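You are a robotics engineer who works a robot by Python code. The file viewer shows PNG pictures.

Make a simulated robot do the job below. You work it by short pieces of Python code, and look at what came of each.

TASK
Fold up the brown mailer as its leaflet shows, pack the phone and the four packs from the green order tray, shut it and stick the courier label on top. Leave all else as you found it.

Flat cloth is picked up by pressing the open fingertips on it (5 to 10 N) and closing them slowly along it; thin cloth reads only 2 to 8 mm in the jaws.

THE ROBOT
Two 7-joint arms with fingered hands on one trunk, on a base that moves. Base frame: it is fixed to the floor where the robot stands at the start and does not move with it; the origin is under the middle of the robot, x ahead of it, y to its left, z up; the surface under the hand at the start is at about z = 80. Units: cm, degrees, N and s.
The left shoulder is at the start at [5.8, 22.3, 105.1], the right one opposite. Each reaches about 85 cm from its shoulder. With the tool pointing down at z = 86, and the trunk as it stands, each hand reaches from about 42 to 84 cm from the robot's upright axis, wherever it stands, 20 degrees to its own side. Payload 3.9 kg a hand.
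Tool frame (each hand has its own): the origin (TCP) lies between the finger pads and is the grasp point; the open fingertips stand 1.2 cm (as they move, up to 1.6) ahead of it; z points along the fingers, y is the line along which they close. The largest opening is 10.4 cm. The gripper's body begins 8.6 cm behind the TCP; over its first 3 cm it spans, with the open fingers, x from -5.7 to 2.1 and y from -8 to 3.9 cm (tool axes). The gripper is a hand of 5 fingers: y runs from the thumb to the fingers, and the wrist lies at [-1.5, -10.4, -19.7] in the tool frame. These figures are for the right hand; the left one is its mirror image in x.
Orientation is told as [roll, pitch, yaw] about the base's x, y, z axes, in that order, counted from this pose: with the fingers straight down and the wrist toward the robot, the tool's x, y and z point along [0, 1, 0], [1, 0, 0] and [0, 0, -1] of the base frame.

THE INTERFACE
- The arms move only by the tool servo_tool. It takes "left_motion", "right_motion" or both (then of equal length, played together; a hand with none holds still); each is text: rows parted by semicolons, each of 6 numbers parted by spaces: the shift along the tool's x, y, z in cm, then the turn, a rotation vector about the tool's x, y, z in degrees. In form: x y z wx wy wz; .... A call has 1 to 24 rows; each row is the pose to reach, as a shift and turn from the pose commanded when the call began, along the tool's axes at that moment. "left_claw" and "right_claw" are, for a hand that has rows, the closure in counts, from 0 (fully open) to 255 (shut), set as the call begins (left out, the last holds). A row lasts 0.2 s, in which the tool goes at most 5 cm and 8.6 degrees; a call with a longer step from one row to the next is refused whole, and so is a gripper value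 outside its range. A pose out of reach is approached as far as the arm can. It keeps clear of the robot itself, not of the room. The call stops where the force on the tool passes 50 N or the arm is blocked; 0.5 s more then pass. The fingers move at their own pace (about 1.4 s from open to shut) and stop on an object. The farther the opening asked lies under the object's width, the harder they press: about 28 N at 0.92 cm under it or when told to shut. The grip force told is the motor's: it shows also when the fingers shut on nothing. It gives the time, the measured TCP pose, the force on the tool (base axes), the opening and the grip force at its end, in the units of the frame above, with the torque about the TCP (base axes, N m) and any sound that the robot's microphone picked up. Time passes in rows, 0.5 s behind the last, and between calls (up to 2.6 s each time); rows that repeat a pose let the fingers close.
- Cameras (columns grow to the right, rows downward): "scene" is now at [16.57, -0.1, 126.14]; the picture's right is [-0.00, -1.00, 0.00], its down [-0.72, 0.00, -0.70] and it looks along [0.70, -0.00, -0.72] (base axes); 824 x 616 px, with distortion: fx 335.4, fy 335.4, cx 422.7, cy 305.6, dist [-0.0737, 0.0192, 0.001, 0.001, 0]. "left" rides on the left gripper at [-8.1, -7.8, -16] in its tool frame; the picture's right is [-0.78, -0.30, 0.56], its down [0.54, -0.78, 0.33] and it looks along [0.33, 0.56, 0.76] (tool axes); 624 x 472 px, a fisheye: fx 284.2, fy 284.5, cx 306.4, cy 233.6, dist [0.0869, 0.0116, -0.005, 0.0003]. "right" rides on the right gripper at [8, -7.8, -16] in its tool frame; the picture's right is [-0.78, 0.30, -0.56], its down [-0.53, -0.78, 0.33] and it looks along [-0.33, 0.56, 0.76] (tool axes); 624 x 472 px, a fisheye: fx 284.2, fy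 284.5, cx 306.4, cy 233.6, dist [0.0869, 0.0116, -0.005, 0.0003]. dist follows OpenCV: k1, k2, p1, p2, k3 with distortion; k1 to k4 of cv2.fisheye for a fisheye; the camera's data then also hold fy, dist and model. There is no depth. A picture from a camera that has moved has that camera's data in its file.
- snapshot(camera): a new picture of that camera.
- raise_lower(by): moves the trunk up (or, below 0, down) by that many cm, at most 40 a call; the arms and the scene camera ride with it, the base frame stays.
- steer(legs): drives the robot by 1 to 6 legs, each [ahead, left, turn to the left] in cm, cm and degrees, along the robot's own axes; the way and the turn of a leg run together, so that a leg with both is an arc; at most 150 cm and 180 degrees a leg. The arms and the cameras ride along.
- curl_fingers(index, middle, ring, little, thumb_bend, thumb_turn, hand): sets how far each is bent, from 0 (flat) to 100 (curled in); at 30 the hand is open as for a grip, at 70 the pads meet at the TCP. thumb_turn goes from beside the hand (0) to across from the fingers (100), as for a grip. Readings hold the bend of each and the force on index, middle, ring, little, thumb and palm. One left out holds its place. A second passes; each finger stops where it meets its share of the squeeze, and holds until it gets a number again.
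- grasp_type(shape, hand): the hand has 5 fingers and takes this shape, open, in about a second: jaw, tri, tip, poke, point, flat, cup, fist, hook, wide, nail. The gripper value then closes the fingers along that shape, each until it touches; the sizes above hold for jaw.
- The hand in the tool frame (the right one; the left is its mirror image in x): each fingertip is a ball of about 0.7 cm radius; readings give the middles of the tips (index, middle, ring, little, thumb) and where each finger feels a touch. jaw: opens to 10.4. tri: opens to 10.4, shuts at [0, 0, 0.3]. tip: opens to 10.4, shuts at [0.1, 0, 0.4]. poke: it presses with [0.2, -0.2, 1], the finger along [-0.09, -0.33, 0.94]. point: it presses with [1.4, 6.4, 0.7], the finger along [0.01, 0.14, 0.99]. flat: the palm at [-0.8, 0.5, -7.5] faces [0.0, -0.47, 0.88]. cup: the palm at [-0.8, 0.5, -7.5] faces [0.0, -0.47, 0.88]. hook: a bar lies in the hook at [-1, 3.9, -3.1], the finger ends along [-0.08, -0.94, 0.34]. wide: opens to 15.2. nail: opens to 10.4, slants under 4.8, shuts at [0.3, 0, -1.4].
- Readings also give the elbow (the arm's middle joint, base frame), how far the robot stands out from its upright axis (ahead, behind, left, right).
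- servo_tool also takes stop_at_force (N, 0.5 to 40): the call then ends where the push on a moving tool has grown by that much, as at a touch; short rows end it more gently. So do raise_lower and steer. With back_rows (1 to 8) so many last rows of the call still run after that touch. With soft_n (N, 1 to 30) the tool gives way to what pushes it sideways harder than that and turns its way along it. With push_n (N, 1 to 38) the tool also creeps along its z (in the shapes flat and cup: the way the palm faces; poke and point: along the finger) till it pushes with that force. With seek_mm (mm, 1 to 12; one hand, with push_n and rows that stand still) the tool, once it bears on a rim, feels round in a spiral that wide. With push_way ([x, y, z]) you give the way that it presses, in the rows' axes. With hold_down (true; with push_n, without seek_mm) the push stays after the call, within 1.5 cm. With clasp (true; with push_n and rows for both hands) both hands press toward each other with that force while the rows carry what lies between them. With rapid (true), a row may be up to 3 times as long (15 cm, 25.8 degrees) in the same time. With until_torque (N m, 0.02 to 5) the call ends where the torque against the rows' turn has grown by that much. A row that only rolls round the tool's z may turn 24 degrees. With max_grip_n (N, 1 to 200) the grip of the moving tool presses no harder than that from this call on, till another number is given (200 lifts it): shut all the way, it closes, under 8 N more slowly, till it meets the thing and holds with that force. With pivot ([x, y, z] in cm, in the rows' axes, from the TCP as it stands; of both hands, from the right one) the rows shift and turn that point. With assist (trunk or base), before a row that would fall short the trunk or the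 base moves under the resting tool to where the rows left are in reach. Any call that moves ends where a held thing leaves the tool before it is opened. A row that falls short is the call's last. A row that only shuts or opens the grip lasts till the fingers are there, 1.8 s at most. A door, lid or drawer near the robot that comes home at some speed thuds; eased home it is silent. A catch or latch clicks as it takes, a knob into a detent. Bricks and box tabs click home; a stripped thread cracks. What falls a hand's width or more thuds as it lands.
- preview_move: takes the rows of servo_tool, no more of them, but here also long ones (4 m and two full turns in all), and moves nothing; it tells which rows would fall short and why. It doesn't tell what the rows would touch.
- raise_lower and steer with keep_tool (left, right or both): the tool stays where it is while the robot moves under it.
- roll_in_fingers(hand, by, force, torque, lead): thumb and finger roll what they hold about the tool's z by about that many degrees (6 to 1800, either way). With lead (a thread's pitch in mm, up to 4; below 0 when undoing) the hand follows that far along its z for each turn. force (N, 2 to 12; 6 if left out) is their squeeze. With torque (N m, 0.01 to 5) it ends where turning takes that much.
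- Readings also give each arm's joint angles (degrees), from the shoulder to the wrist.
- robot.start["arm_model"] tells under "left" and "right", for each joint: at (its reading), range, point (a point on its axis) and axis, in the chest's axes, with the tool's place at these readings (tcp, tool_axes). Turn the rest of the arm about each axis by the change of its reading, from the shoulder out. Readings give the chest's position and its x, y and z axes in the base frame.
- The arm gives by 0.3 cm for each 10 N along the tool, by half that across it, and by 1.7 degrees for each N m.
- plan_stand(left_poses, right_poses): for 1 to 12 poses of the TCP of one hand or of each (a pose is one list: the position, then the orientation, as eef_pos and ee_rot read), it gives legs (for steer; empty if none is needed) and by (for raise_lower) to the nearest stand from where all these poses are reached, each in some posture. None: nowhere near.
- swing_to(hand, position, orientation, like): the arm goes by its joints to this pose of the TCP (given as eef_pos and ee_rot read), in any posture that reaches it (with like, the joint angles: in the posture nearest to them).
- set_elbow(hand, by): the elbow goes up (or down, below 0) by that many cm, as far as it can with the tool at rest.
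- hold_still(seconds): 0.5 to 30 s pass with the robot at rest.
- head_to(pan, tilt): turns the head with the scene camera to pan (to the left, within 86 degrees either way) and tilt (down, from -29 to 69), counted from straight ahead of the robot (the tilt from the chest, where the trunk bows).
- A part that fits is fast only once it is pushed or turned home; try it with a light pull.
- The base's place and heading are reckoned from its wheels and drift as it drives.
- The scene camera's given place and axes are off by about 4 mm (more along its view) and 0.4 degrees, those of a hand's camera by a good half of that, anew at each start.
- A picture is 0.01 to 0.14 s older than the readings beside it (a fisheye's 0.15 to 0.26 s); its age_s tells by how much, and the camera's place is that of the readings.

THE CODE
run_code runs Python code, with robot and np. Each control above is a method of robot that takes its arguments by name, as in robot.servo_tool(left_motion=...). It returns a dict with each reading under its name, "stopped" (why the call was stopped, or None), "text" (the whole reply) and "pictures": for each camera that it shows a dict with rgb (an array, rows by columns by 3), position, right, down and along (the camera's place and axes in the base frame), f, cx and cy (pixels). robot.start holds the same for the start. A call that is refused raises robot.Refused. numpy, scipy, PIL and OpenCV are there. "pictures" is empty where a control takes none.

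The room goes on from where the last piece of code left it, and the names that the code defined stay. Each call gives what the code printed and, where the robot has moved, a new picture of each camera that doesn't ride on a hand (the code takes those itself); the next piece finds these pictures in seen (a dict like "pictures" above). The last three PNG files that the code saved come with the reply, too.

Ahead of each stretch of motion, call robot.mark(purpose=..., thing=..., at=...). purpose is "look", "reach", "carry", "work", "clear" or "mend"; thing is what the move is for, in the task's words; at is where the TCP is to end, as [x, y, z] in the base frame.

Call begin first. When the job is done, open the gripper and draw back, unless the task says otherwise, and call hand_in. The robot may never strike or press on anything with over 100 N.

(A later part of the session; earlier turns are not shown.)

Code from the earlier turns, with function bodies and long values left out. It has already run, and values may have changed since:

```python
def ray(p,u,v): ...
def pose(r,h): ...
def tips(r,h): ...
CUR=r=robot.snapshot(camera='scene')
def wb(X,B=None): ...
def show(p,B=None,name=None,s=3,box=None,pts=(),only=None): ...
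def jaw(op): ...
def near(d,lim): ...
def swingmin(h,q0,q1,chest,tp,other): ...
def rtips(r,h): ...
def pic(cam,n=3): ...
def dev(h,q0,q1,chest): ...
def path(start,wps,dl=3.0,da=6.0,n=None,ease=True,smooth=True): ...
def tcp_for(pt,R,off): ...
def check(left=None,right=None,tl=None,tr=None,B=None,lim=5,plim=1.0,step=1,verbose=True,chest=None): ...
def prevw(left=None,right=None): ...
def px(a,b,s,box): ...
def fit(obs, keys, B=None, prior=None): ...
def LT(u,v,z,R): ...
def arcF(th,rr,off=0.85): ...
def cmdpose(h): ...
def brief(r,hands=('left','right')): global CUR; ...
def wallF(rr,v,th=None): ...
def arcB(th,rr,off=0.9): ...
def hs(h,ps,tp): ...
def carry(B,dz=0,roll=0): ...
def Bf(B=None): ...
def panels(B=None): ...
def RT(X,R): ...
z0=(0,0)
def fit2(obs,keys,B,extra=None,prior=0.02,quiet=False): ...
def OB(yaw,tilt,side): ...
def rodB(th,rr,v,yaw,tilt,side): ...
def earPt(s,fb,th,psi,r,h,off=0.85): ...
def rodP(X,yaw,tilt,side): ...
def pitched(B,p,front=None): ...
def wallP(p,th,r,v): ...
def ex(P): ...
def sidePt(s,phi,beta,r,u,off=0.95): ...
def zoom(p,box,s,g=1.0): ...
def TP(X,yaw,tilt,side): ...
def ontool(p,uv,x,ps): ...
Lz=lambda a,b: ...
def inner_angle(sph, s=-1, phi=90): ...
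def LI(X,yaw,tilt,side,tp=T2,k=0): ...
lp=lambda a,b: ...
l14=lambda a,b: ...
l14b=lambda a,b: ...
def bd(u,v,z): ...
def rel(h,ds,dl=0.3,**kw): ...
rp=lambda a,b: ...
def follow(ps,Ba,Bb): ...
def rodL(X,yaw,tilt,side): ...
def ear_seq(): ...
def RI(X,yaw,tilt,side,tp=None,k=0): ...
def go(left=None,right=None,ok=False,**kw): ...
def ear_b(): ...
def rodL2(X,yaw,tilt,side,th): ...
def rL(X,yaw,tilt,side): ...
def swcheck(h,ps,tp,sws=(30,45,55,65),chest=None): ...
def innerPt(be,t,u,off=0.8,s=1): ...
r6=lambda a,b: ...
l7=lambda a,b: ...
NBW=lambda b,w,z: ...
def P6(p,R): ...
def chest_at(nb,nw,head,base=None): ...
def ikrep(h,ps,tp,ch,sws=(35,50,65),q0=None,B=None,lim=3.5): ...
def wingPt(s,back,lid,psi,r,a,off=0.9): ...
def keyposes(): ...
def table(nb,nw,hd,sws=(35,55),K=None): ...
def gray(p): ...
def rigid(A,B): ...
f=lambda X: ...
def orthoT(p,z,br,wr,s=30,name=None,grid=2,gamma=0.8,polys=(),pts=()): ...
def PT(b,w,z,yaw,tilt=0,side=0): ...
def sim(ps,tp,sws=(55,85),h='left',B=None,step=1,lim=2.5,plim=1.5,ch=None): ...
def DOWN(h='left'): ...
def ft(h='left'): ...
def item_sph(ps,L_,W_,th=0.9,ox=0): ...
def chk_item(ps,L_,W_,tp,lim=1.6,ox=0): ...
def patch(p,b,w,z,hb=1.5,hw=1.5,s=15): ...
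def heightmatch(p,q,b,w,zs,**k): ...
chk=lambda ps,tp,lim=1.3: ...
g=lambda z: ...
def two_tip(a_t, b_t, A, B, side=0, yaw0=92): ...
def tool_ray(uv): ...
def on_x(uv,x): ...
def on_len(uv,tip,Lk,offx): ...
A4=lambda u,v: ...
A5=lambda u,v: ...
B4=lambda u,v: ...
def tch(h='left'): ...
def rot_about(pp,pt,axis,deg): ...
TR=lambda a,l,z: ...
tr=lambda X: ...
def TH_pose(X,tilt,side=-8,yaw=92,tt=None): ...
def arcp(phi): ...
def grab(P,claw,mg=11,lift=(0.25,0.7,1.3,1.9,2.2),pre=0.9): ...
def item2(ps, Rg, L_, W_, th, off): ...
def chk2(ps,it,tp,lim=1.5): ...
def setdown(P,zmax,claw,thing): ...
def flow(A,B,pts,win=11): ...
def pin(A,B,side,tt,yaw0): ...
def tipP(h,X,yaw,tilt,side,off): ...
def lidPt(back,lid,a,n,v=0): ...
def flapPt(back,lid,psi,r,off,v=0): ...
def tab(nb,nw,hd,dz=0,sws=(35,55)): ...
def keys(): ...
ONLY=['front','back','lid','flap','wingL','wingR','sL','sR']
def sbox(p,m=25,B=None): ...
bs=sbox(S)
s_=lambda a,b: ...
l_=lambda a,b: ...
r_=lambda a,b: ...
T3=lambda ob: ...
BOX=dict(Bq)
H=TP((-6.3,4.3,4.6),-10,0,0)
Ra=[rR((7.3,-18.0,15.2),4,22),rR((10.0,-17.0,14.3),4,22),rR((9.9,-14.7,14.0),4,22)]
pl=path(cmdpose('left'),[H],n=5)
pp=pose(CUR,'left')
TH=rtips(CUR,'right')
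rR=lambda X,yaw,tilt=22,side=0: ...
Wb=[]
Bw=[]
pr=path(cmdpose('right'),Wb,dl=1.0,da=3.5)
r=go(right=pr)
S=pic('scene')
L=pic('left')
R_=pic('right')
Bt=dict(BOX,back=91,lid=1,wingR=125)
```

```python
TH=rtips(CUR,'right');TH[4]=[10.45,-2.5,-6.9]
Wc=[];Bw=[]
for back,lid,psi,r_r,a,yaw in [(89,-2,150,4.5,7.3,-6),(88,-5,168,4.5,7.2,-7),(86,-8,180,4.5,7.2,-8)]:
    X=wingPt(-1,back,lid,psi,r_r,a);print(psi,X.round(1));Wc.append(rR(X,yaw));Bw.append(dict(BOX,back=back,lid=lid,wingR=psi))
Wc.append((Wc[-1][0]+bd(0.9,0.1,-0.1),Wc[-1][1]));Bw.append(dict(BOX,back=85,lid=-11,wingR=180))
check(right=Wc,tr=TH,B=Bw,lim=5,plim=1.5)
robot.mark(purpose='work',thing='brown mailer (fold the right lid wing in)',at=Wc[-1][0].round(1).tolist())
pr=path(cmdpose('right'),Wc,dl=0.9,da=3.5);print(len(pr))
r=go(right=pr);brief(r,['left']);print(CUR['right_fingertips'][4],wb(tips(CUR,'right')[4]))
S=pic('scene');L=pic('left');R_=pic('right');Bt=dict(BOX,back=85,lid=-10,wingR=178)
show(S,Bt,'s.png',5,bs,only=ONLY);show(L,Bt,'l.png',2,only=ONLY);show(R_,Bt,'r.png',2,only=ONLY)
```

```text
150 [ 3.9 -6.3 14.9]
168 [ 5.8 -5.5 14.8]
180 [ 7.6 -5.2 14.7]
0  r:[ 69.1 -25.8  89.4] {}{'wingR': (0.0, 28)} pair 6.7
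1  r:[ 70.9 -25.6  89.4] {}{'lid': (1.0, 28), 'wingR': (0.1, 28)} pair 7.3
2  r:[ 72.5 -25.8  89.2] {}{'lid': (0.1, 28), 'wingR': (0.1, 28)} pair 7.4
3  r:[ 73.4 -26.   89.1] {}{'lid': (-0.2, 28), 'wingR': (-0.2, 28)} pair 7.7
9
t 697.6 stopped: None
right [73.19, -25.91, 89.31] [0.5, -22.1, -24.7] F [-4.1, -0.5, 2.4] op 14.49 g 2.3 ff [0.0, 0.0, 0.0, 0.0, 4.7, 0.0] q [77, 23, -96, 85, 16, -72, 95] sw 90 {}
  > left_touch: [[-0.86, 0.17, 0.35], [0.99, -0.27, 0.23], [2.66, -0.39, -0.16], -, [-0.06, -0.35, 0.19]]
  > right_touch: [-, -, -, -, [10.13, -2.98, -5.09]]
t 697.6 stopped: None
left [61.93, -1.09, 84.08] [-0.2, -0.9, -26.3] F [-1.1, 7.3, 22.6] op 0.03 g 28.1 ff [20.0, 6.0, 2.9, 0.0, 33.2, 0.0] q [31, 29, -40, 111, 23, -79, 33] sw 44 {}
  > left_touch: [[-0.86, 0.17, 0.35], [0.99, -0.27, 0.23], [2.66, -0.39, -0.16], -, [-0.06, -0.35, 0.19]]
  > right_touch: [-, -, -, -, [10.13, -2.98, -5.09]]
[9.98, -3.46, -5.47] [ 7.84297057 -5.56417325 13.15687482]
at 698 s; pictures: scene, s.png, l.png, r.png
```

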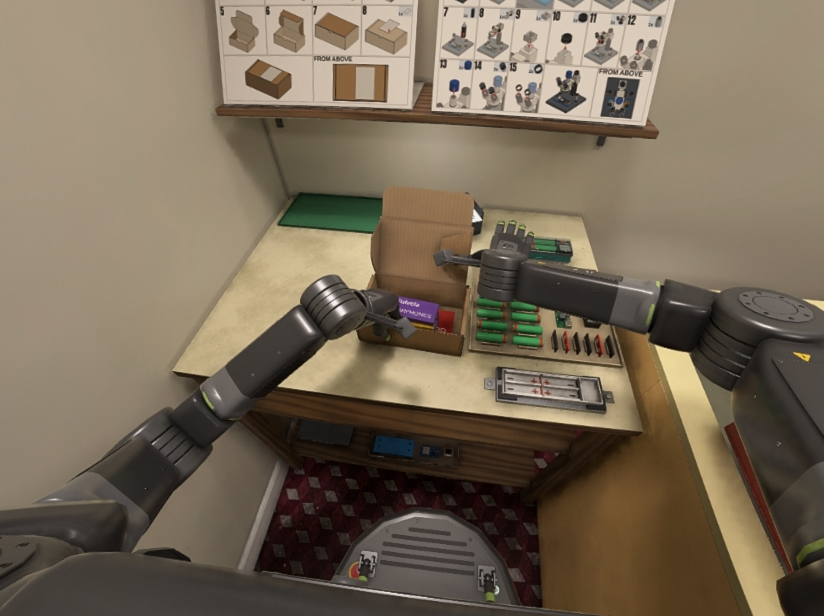

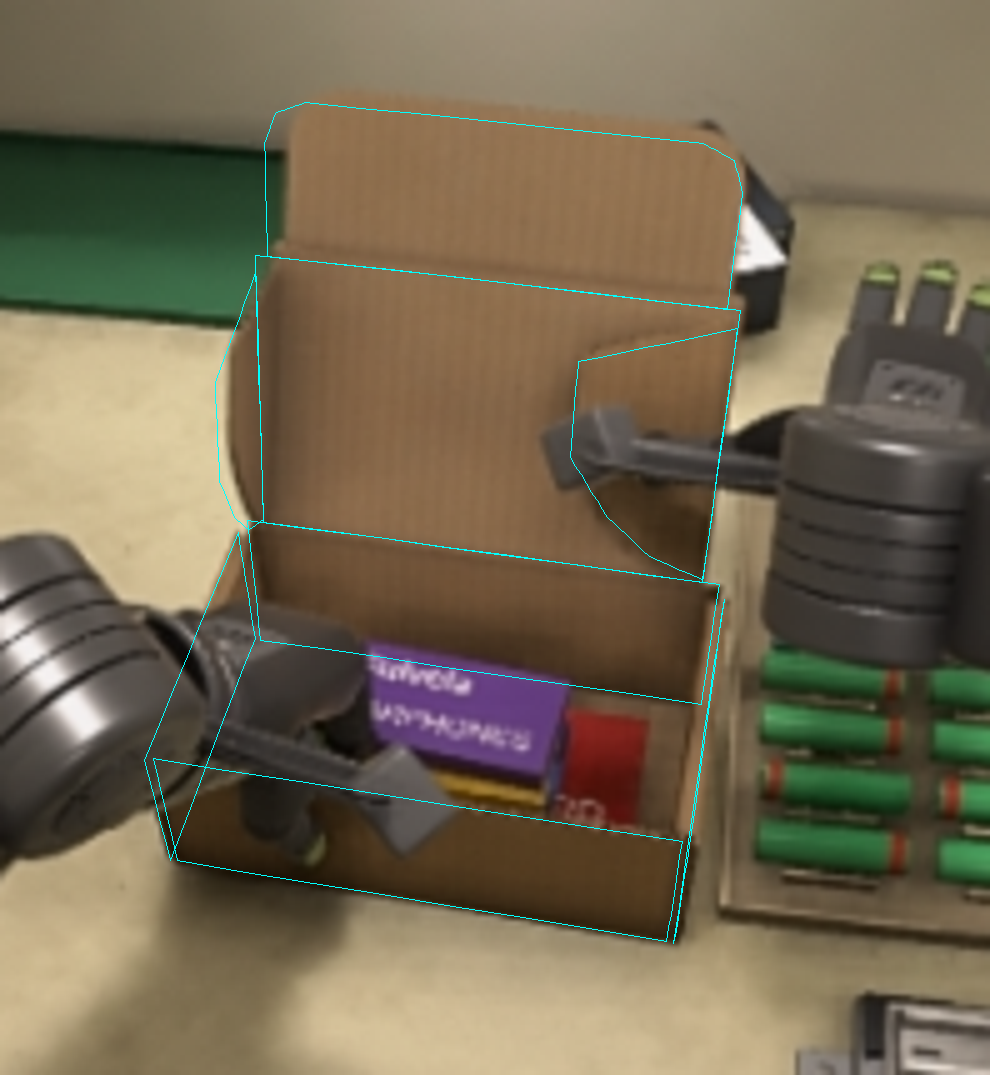

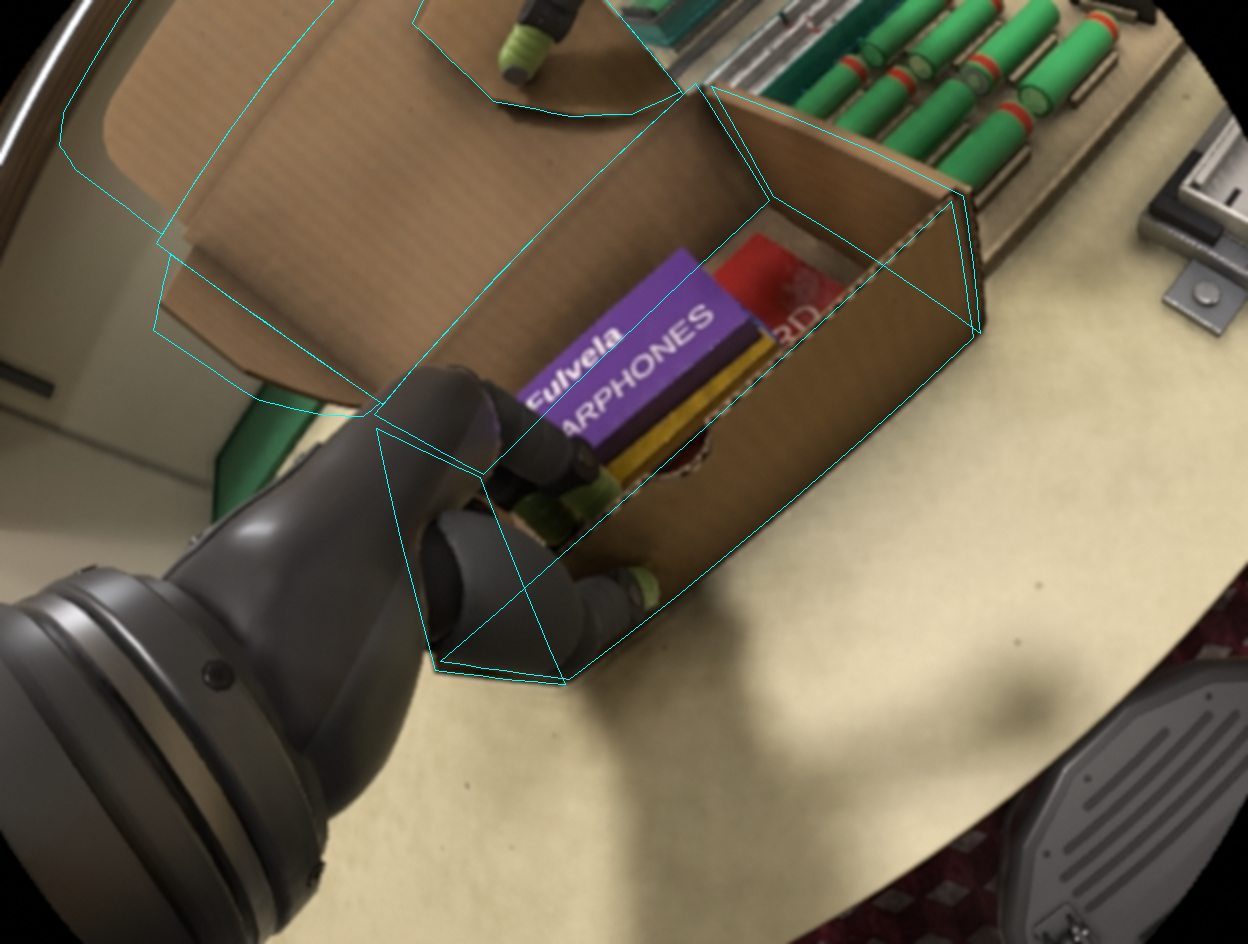

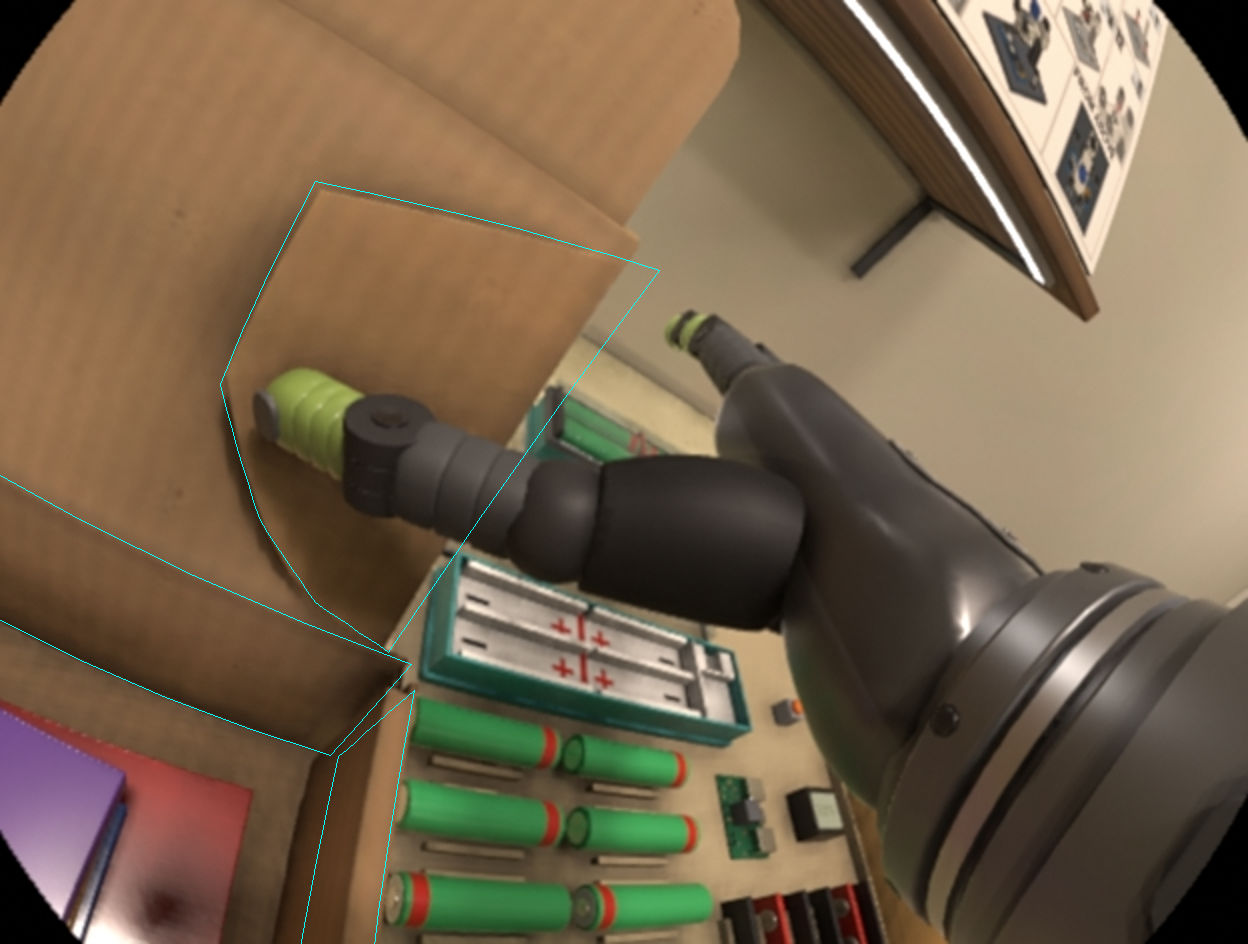

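```python
s5=lambda a,b:px(a,b,5,bs);h2=lambda a,b:px(a,b,2,z0)
obs=[(S,s5(274,243),'lid',2),(S,s5(746,297),'lid',3),(S,s5(590,348),'wingR',4),(S,s5(686,845),'front',3),(S,s5(678,942),'base',0),(S,s5(172,860),'base',3),
(L,h2(182,232),'lid',2),(L,h2(162,301),'wingL',4),(L,h2(414,20),'wingR',4),(L,h2(497,101),'wingR',3),(L,h2(960,198),'front',3),(L,h2(983,332),'base',0),
(R_,h2(638,242),'lid',3),(R_,h2(320,189),'wingR',4),(R_,h2(227,382),'wingR',3),(R_,h2(403,662),'back',3)]
Bq=fit2(obs,['x','y','yaw','back','lid','wingL','wingR'],Bt)
```

```text
{'x': 66.33, 'y': -7.12, 'yaw': -15.83, 'back': 84.16, 'lid': -20.89, 'wingL': 90.88, 'wingR': 168.91} res [[-0.7, 0.2], [-1.0, -0.6], [-1.4, 1.0], [-0.0, -0.0], [-0.1, 0.7], [-0.0, 1.5], [0.4, 3.0], [-5.6, -0.7], [0.5, 2.6], [-1.8, -1.4], [-0.6, 1.2], [0.5, -0.3], [1.3, -3.8], [6.3, -3.3], [-0.2, -0.0], [4.2, 1.7]]
at 698 s; pictures: none, as the robot has not moved
```

```python
TH[4]=[10.2,-2.9,-6.0]
Wd=[rR((5.2,-5.7,14.0),-7),rR((2.6,-8,14.4),-4),rR((1.8,-11,15),0),rR((2.6,-13.8,17),2),rR((5.5,-14.3,21),2)]
robot.mark(purpose='clear',thing='brown mailer (right lid wing)',at=Wd[-1][0].round(1).tolist())
pr=path(cmdpose('right'),Wd,dl=1.7,da=4);print(len(pr))
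r=go(right=pr);brief(r,['left']);print(CUR['right_fingertips'][4],wb(tips(CUR,'right')[4]))
S=pic('scene');L=pic('left');R_=pic('right');Bt=dict(Bq,back=86,lid=-8,wingR=92)
show(S,Bt,'s.png',5,bs,only=ONLY);show(L,Bt,'l.png',2,only=ONLY);show(R_,Bt,'r.png',2,only=ONLY)
```

```text
13
t 701.0 stopped: None
right [70.13, -33.53, 96.48] [-0.1, -21.9, -13.9] F [-0.8, 0.3, -0.8] op 14.36 g 0.1 ff [0.0, 0.0, 0.0, 0.0, 0.1, 0.0] q [85, 42, -95, 100, 24, -60, 82] sw 93 {}
  > left_touch: [[-0.95, 0.18, 0.3], [1.0, -0.17, 0.18], [2.63, -0.39, -0.15], -, [-0.1, -0.31, 0.21]]
t 701.0 stopped: None
left [61.93, -1.11, 84.04] [-0.2, -0.9, -26.3] F [-3.1, 7.3, 24.7] op 0.03 g 27.9 ff [19.6, 5.8, 2.9, 0.0, 33.3, 0.0] q [31, 29, -40, 111, 23, -79, 33] sw 44 {}
  > left_touch: [[-0.95, 0.18, 0.3], [1.0, -0.17, 0.18], [2.63, -0.39, -0.15], -, [-0.1, -0.31, 0.21]]
[10.24, -2.98, -6.03] [  5.43316763 -14.31284905  20.94675806]
at 701 s; pictures: scene, s.png, l.png, r.png
```

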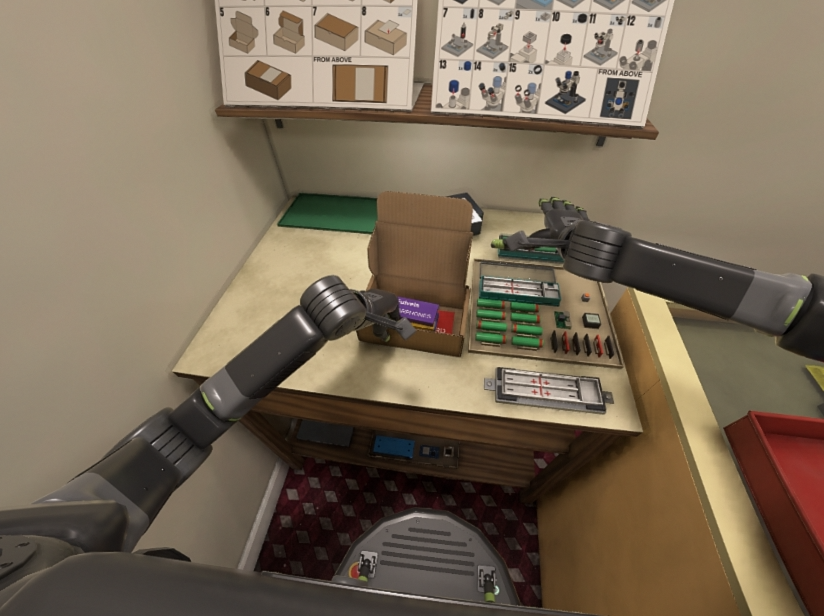

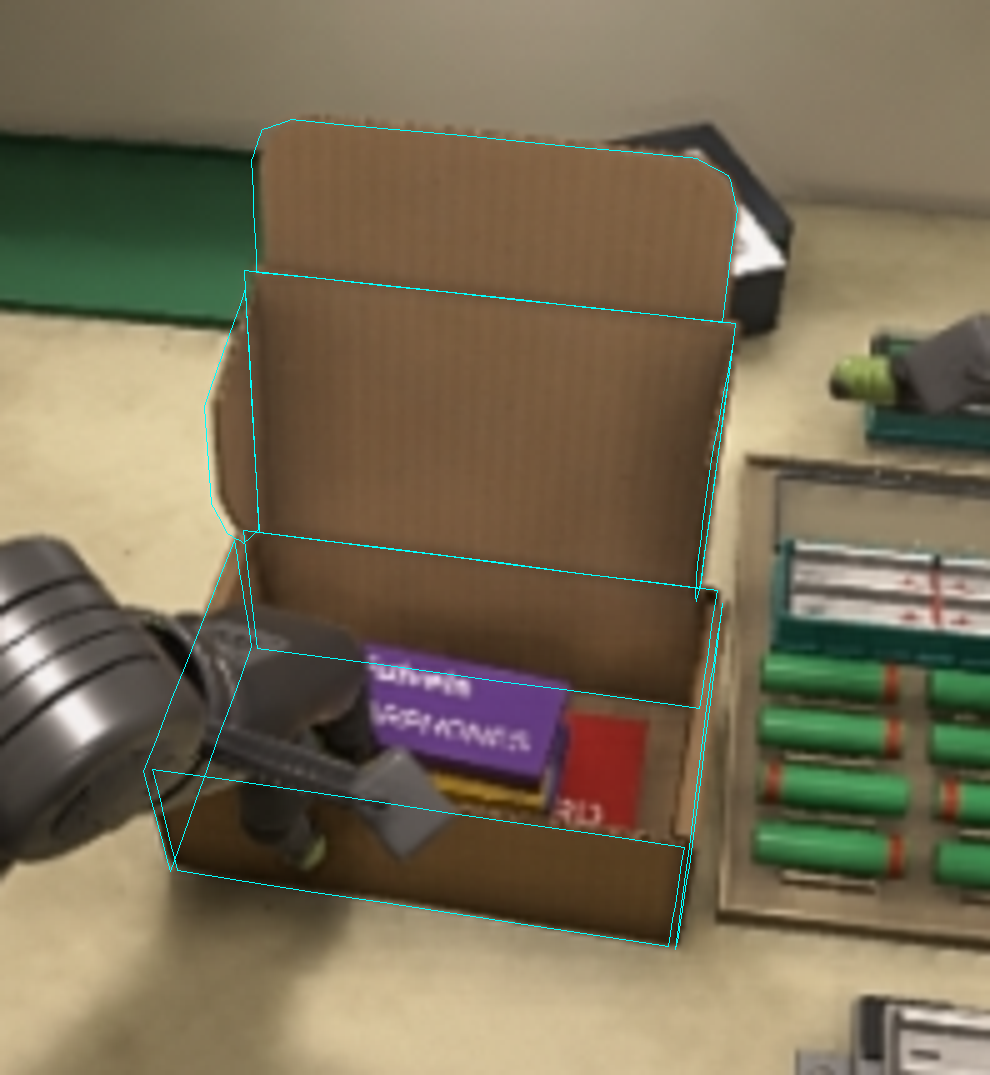

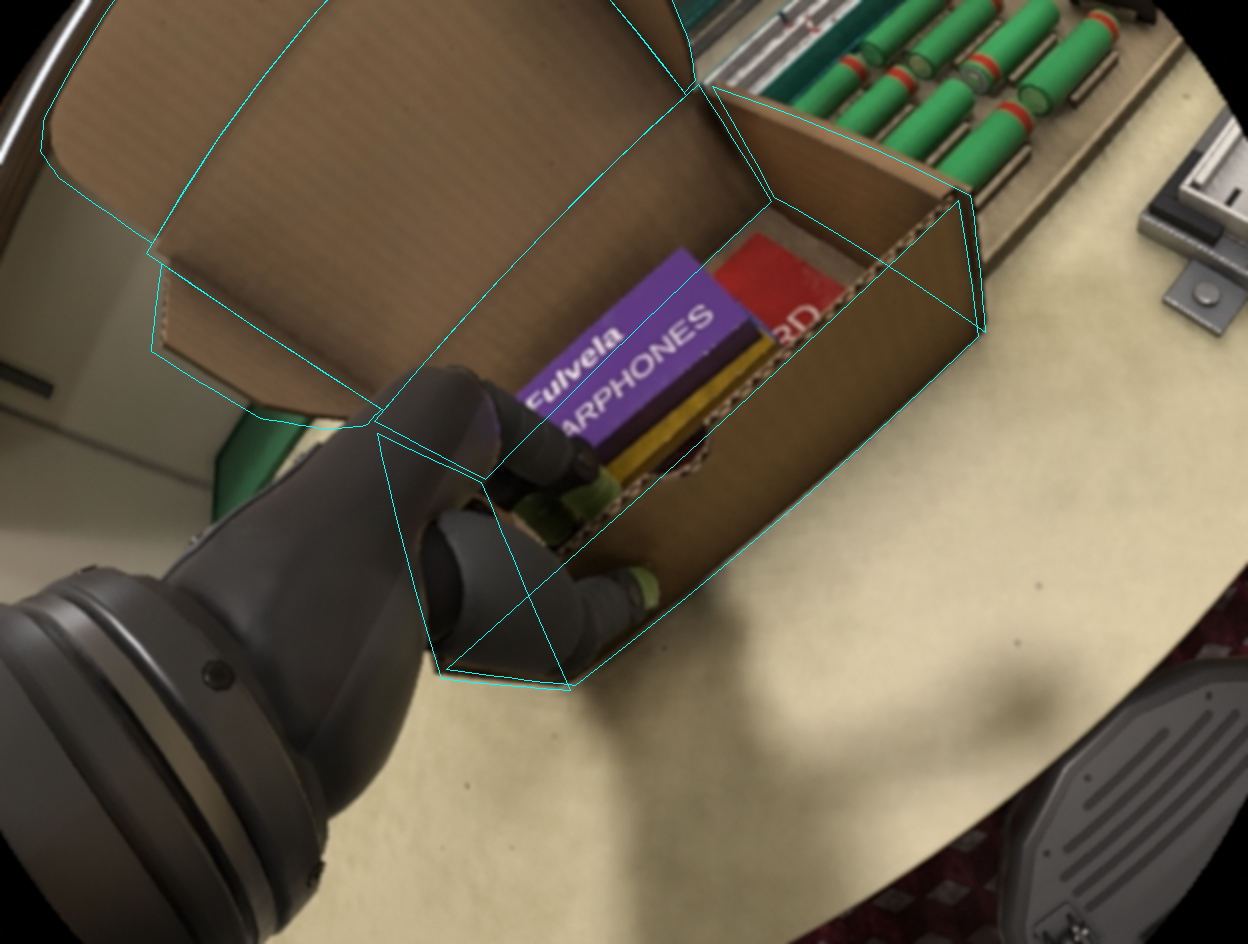

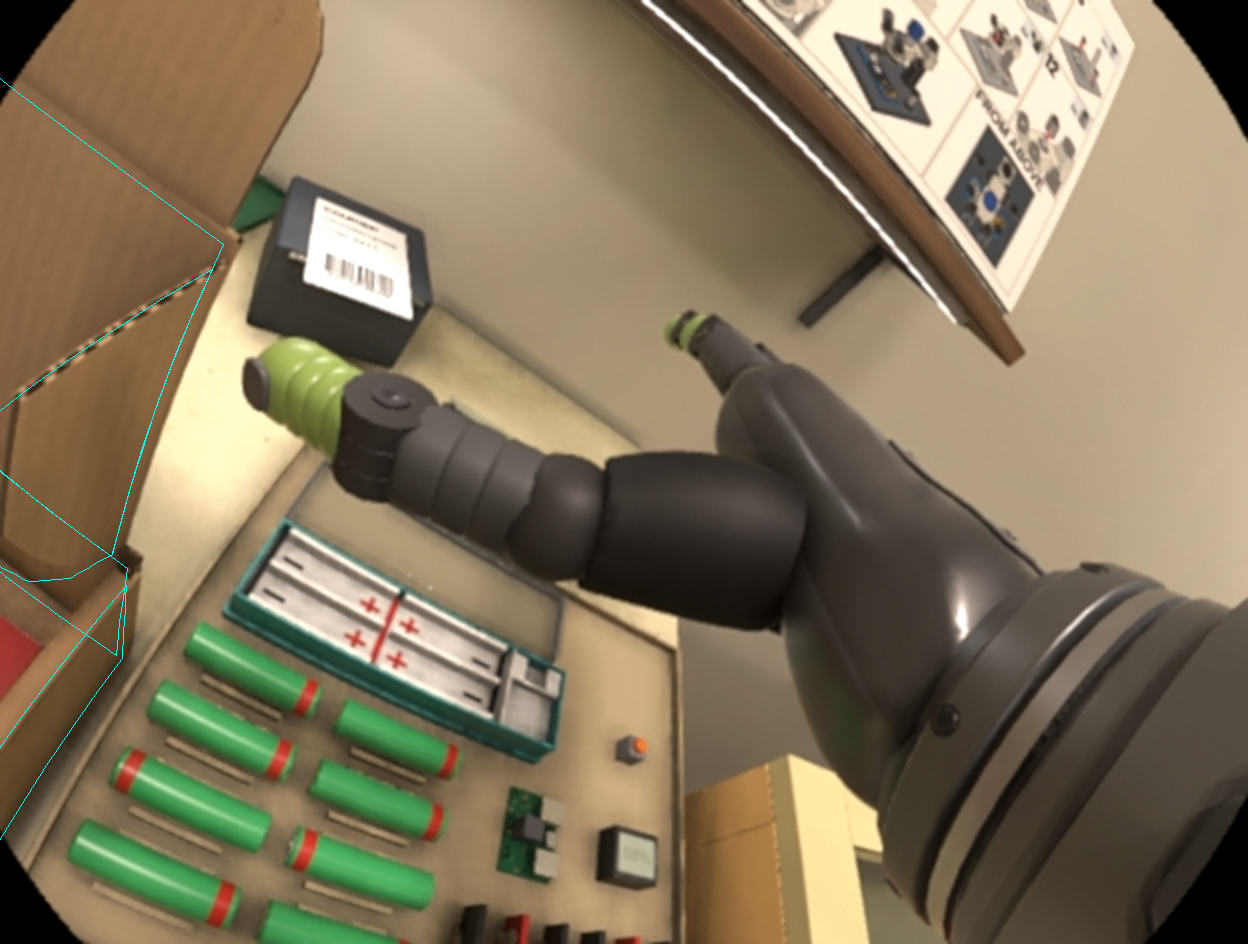

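```python
zoom(S,bs,6,0.75).save('s.png');zoom(R_,(0,0,200,420),3,0.75).save('r.png')
obs=[(S,s5(253,266),'lid',2),(S,s5(737,320),'lid',3),(S,s5(214,402),'wingL',4),(S,s5(682,842),'front',3),(S,s5(678,942),'base',0),(S,s5(175,866),'base',3),(S,s5(716,592),'back',3),
(L,h2(157,246),'lid',2),(L,h2(164,343),'wingL',4),(L,h2(250,402),'wingL',3),(L,h2(958,197),'front',3),(L,h2(984,332),'base',0),(L,h2(702,80),'back',3),
(R_,h2(241,238),'lid',3),(R_,h2(20,392),'wingR',4),(R_,h2(138,558),'back',3)]
Bq=fit2(obs,['x','y','yaw','back','lid','wingL','wingR'],Bt)
LABV=[R_]
```

```text
{'x': 66.4, 'y': -7.19, 'yaw': -15.94, 'back': 82.34, 'lid': -5.22, 'wingL': 91.09, 'wingR': 93.32} res [[-0.2, -0.8], [0.3, -1.1], [-0.4, -1.6], [0.7, 0.8], [-0.1, 0.9], [-0.5, 0.4], [0.7, -1.8], [-2.0, 0.2], [-4.3, -2.3], [5.8, 1.6], [-0.1, 0.8], [-0.4, -1.1], [-4.3, 1.0], [0.4, 1.8], [-0.1, 0.1], [0.2, 0.9]]
at 701 s; pictures: s.png, r.png
```

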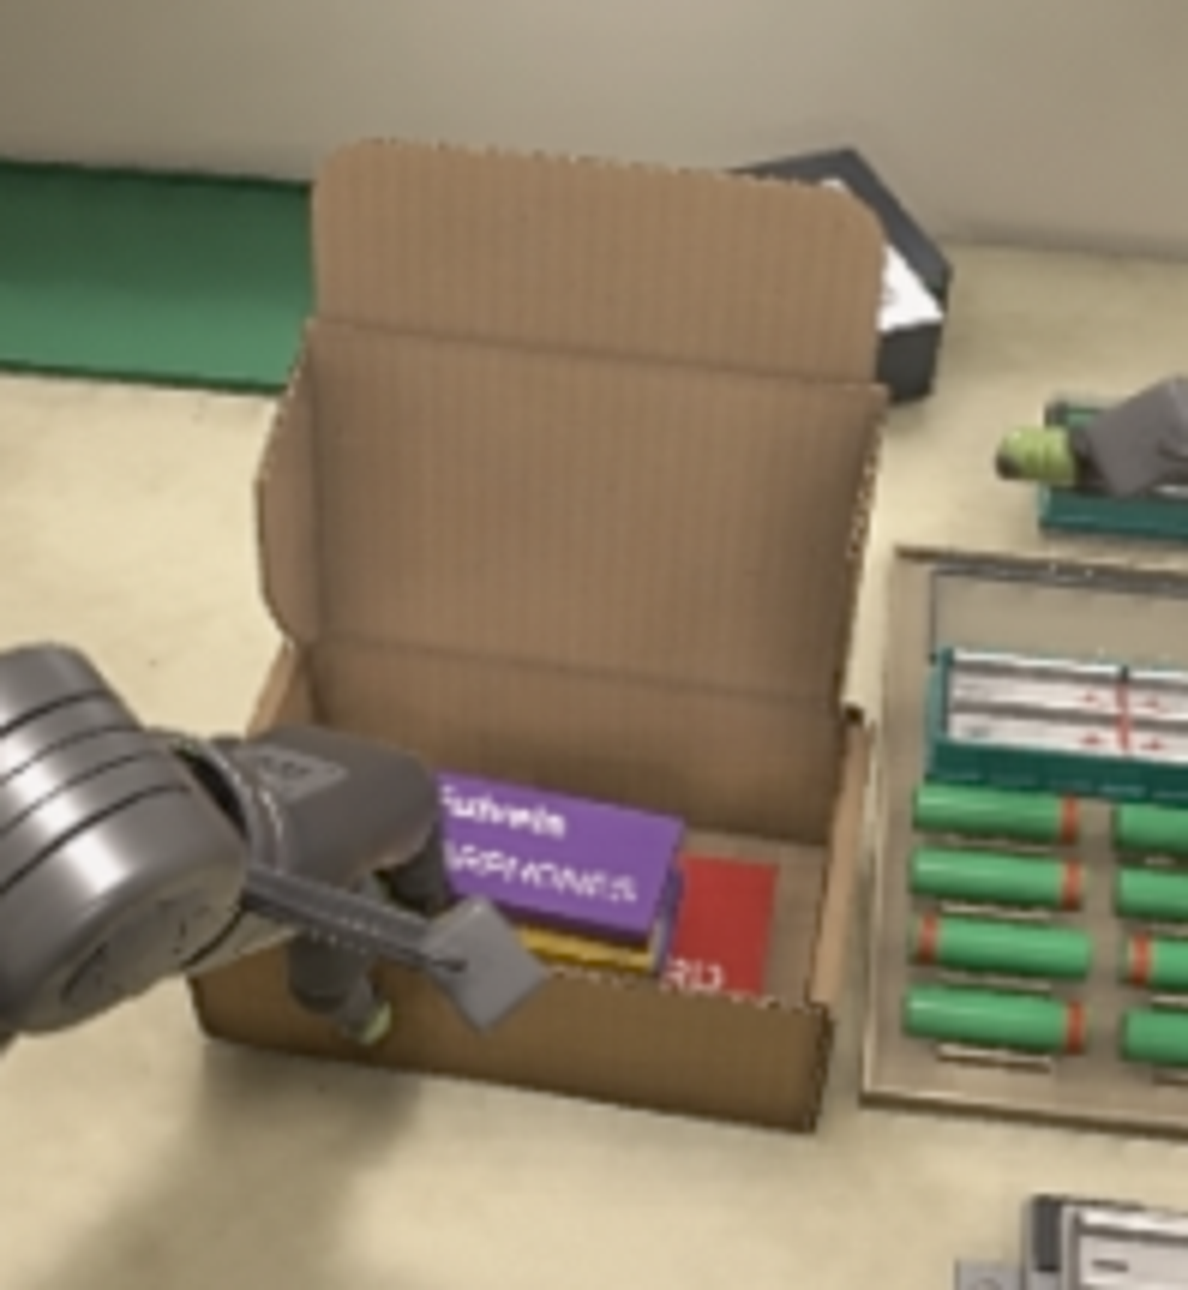

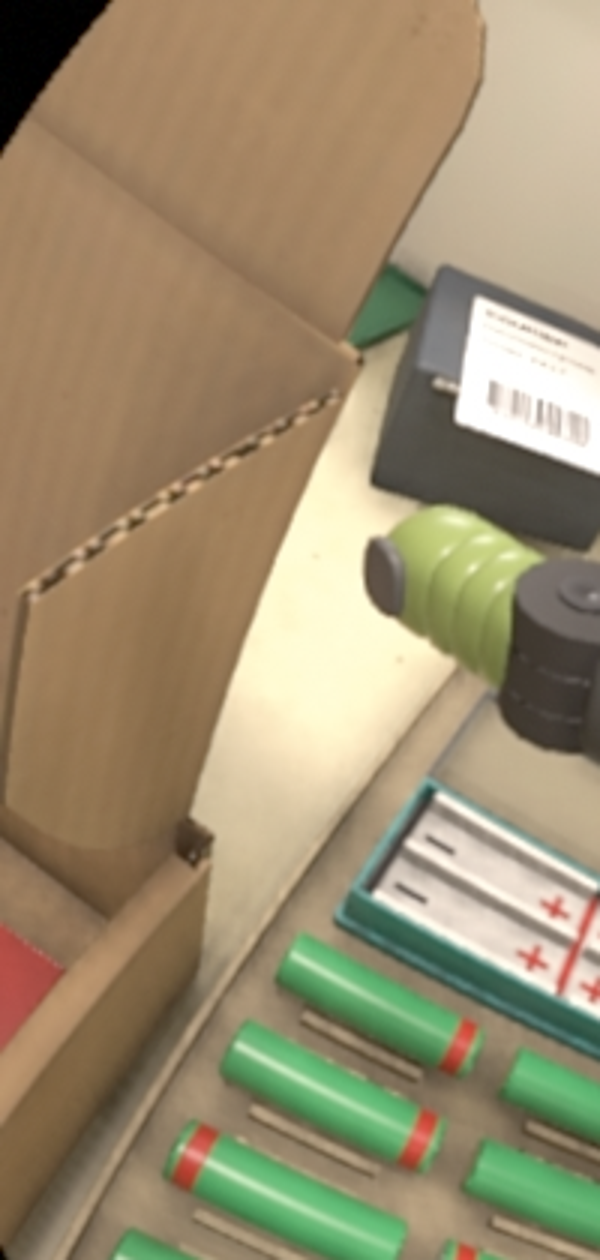

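```python
BOX=dict(Bq)
pp=pose(CUR,'left');print(wb(pp[0]))
Lu=[TP((-6.3,4.3,5.0),-10,0,0),TP((-6.3,4.0,9.2),-11,3,0),TP((-7.0,2.5,11.5),-17,18,0)]
ps=[pp,pp]+path(pp,Lu,dl=2.2,da=5);chk(ps,jaw(2.4),0.9)
robot.mark(purpose='reach',thing='brown mailer (prop the lid below the tuck flap)',at=Lu[-1][0].round(1).tolist())
r=go(left=ps,keep=True,left_claw=195)
r=robot.curl_fingers(index=0,middle=0,ring=0,little=0,thumb_bend=65,thumb_turn=100,hand='left');brief(r,['left'])
r=robot.curl_fingers(thumb_bend=32,thumb_turn=0,hand='right');brief(r,['right'])
print(CUR['left_fingertips'],CUR['left_bend']);print(CUR['right_fingertips'],CUR['right_bend'])
S=pic('scene');L=pic('left');R_=pic('right')
show(S,BOX,'s.png',5,bs,only=ONLY);show(L,BOX,'l.png',2,only=ONLY,pts=tips(CUR,'right'));show(R_,BOX,'r.png',2,only=ONLY,pts=tips(CUR,'right'))
```

```text
[-5.96788157  4.61862421  4.04      ]
0 [-6.   4.6  4. ] {'front': (0.7, 28)}
1 [-6.   4.6  4. ] {'front': (0.7, 28)}
t 704.2 stopped: None
left [60.27, -3.12, 90.12] [-0.2, -17.2, -32.9] F [0.4, 0.2, 0.4] op 2.59 g 0.1 ff [0.1, 0.0, 0.0, 0.1, 0.1, 0.0] q [26, 33, -38, 125, 17, -70, 32] sw 44 {}
t 705.5 stopped: None
left [60.29, -3.12, 90.09] [-0.3, -17.2, -32.9] F [0.08, 0.04, 0.25] op 7.76 g 0.2 ff [0.1, 0.0, 0.1, 0.0, 0.0, 0.0] q [26, 33, -38, 125, 17, -70, 32] sw 44 {}
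t 707.6 stopped: None
right [70.06, -33.51, 96.38] [-0.1, -21.8, -14.0] F [-0.07, -0.01, -0.04] op 14.91 g 0.1 ff [0.0, 0.1, 0.0, 0.0, 0.1, 0.0] q [86, 43, -96, 101, 24, -61, 83] sw 94 {}
[[-1.29, 9.64, -2.59], [0.95, 10.65, -1.93], [3.27, 9.79, -2.42], [5.29, 7.64, -3.56], [-0.32, -2.05, 0.4]] [0.0, 1.0, 0.0, 0.0, 70.0, 100.0]
[[1.21, 9.62, -2.35], [-1.11, 10.58, -1.94], [-3.29, 9.85, -2.39], [-5.34, 7.55, -3.71], [10.82, -2.63, -7.84]] [0.0, 0.0, 0.0, 0.0, 35.0, 4.0]
at 708 s; pictures: scene, s.png, l.png, r.png
```

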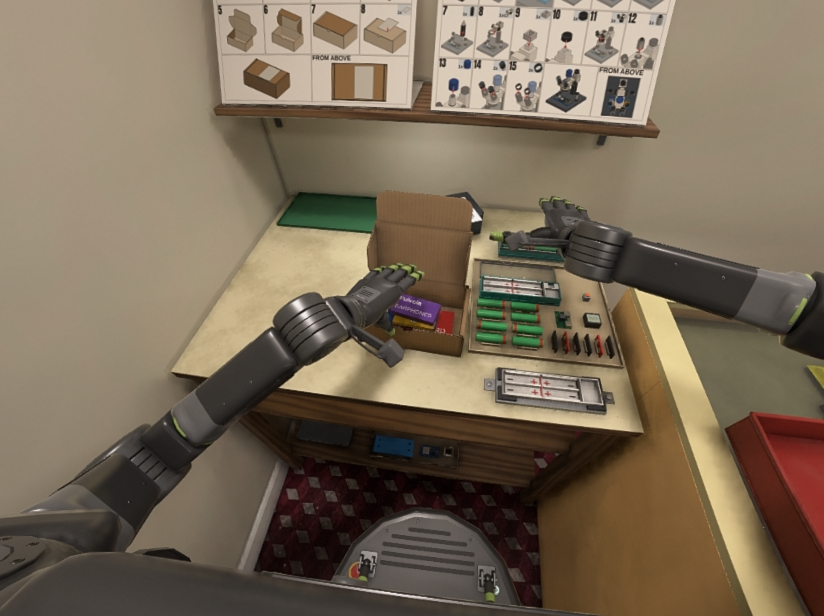

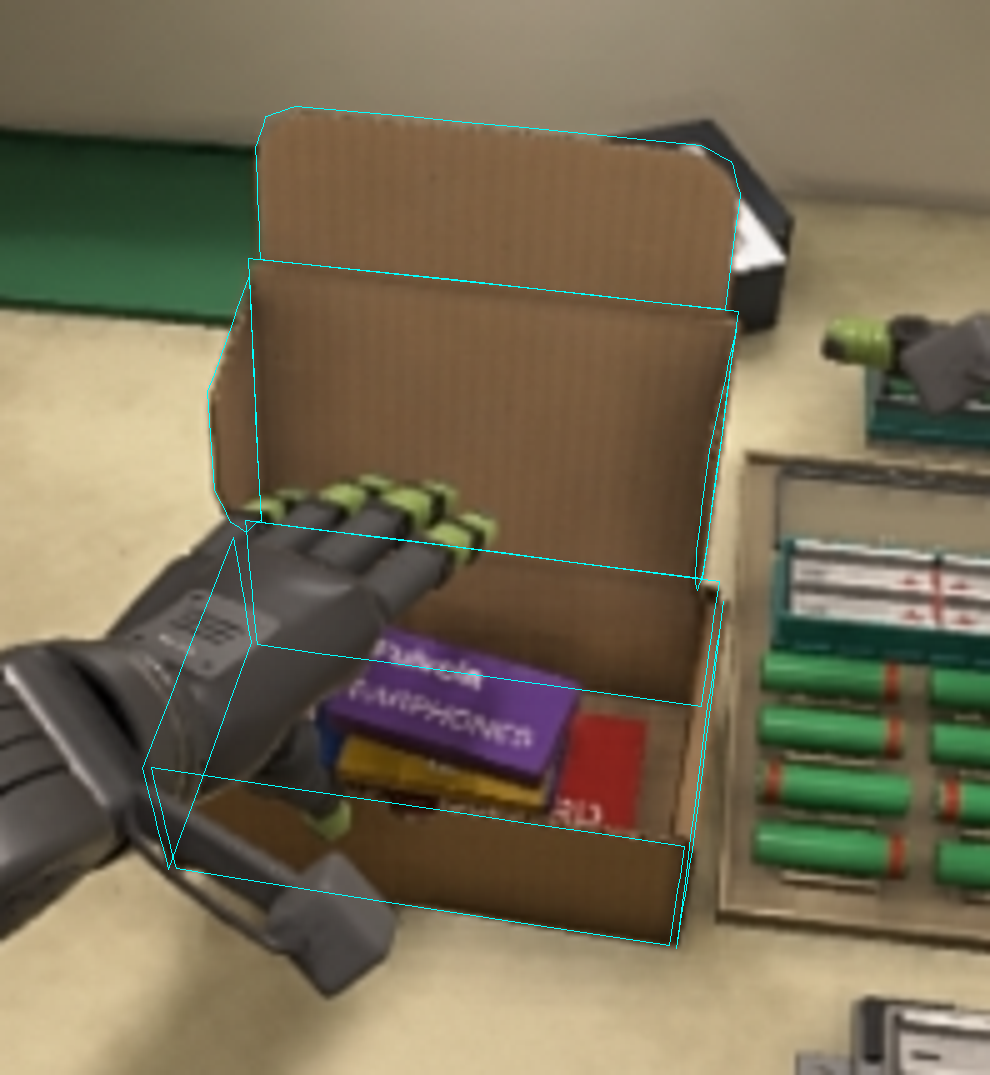

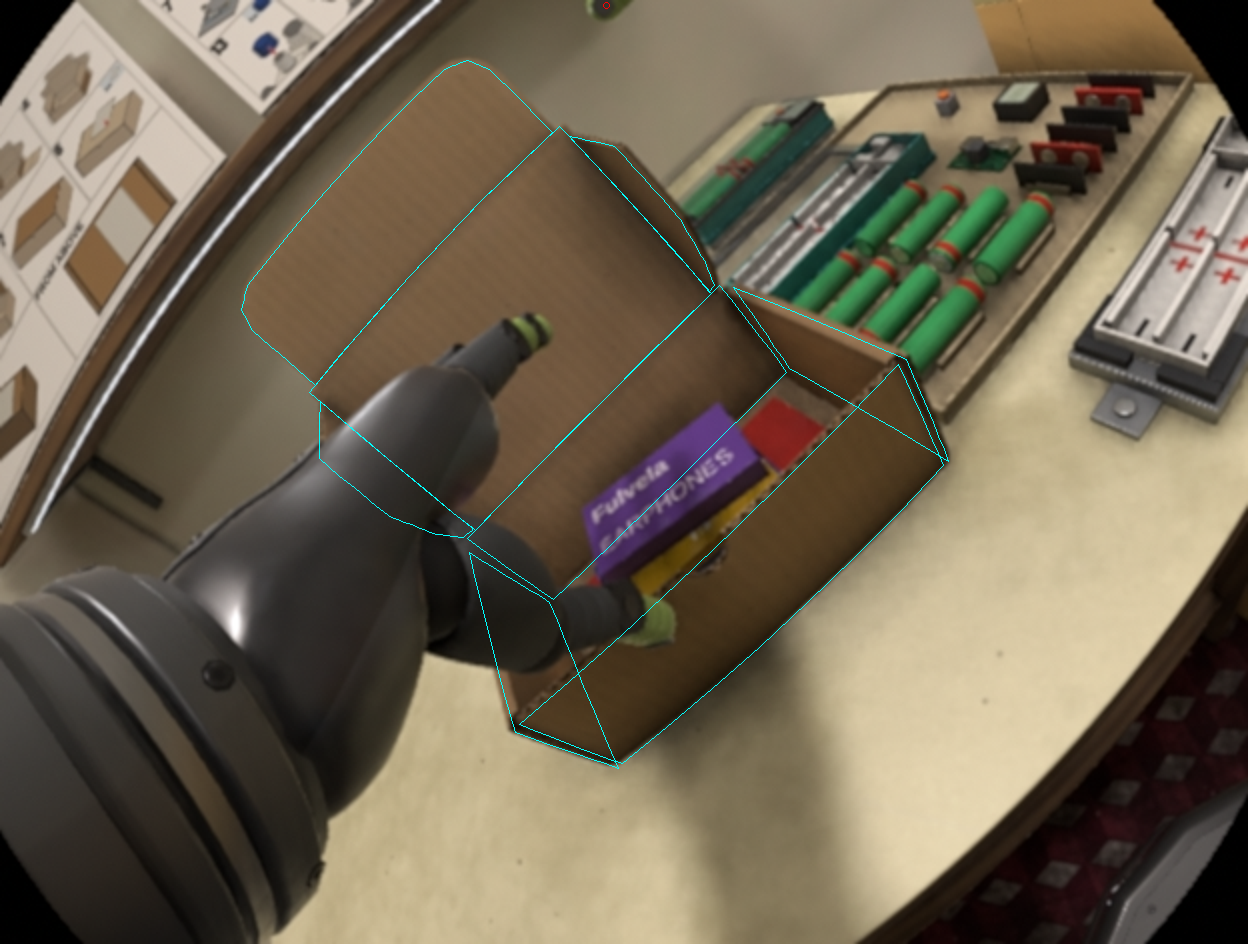

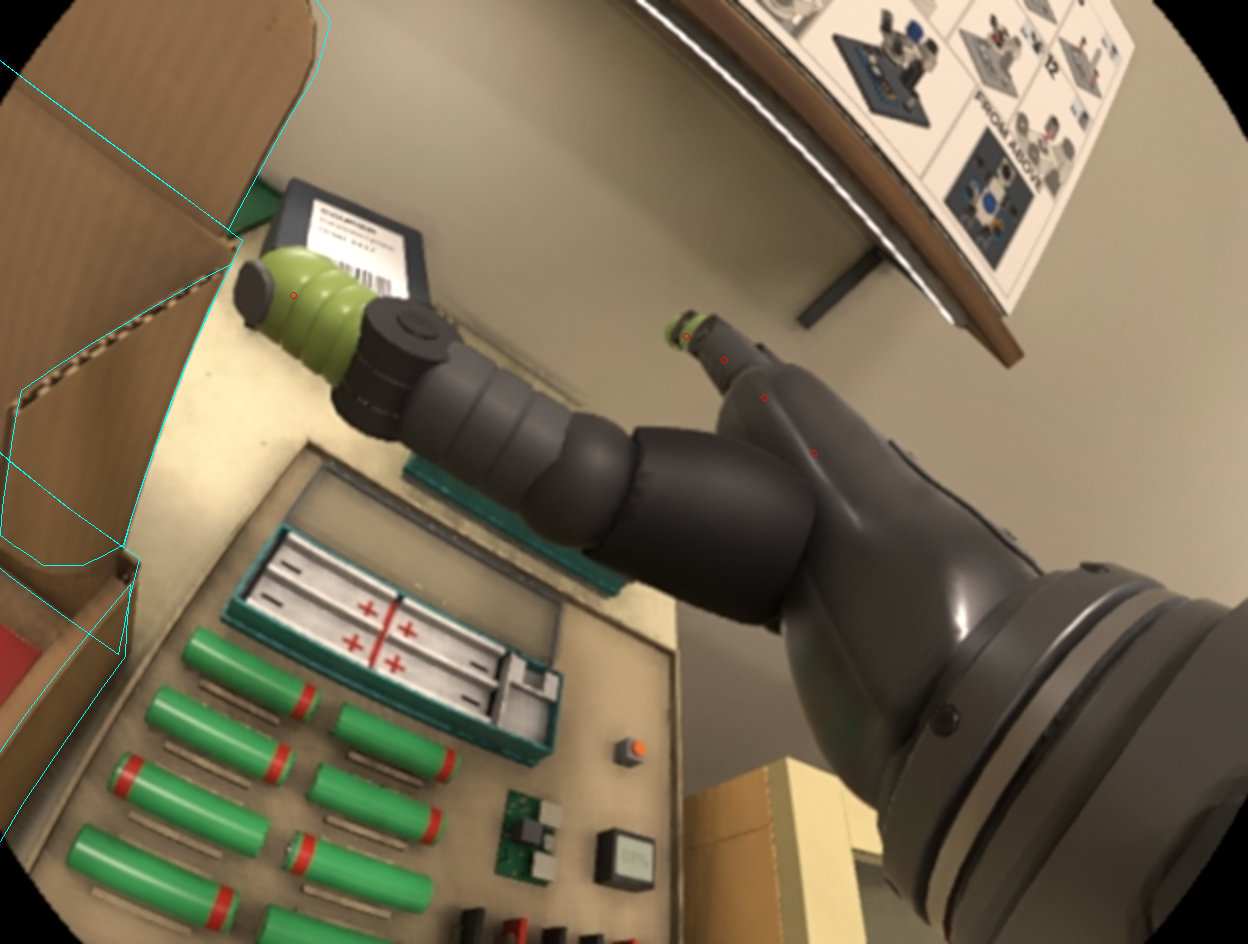

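```python
pR,RR=pose(CUR,'right');tl_=lambda X:RR.T@(X-pR)
TH=rtips(CUR,'right');cam=np.array(R_['position'])
for nm,uv,wpx in [('tip',(293,295),88),('IP',(392,372),110),('prox',(485,425),118),('MCP',(578,480),136),('meta',(720,525),175)]:
    d=ray(R_,*h2(*uv));dt=RR.T@d;c=tl_(cam)
    # meet the plane through the tip that holds the palm's directions
    n=np.array([0,-0.47,0.88]);t=((TH[4]-c)@n)/(dt@n);X=c+t*dt
    print(nm,X.round(1),'range',round(t,1),'radius',round(wpx/4/284*t/1.08,2),wb(RR@X+pR).round(1))
X,e=T3([(S,s5(915,338)),(R_,h2(392,372))]);print('IP tri',tl_(X).round(2),e,wb(X).round(2));print(wb(tips(CUR,'right')[4]))
```

```text
tip [10.8 -2.6 -7.8] range 10.0 radius 0.72 [  5.  -13.6  22.7]
IP [ 8.8 -2.8 -8. ] range 9.4 radius 0.85 [  4.9 -15.7  22.7]
prox [ 7.  -2.6 -7.8] range 9.7 radius 0.93 [  5.2 -17.4  22.7]
MCP [ 5.1 -2.4 -7.7] range 10.3 radius 1.14 [  5.5 -19.4  22.6]
meta [ 1.  -0.7 -6.8] range 13.6 radius 1.95 [  7.6 -23.4  22.4]
IP tri [ 8.7  -3.19 -8.84] [0.18 0.18] [  4.22 -15.8   23.39]
[  5.03743818 -13.65637799  22.66508644]
at 708 s; pictures: none, as the robot has not moved
```

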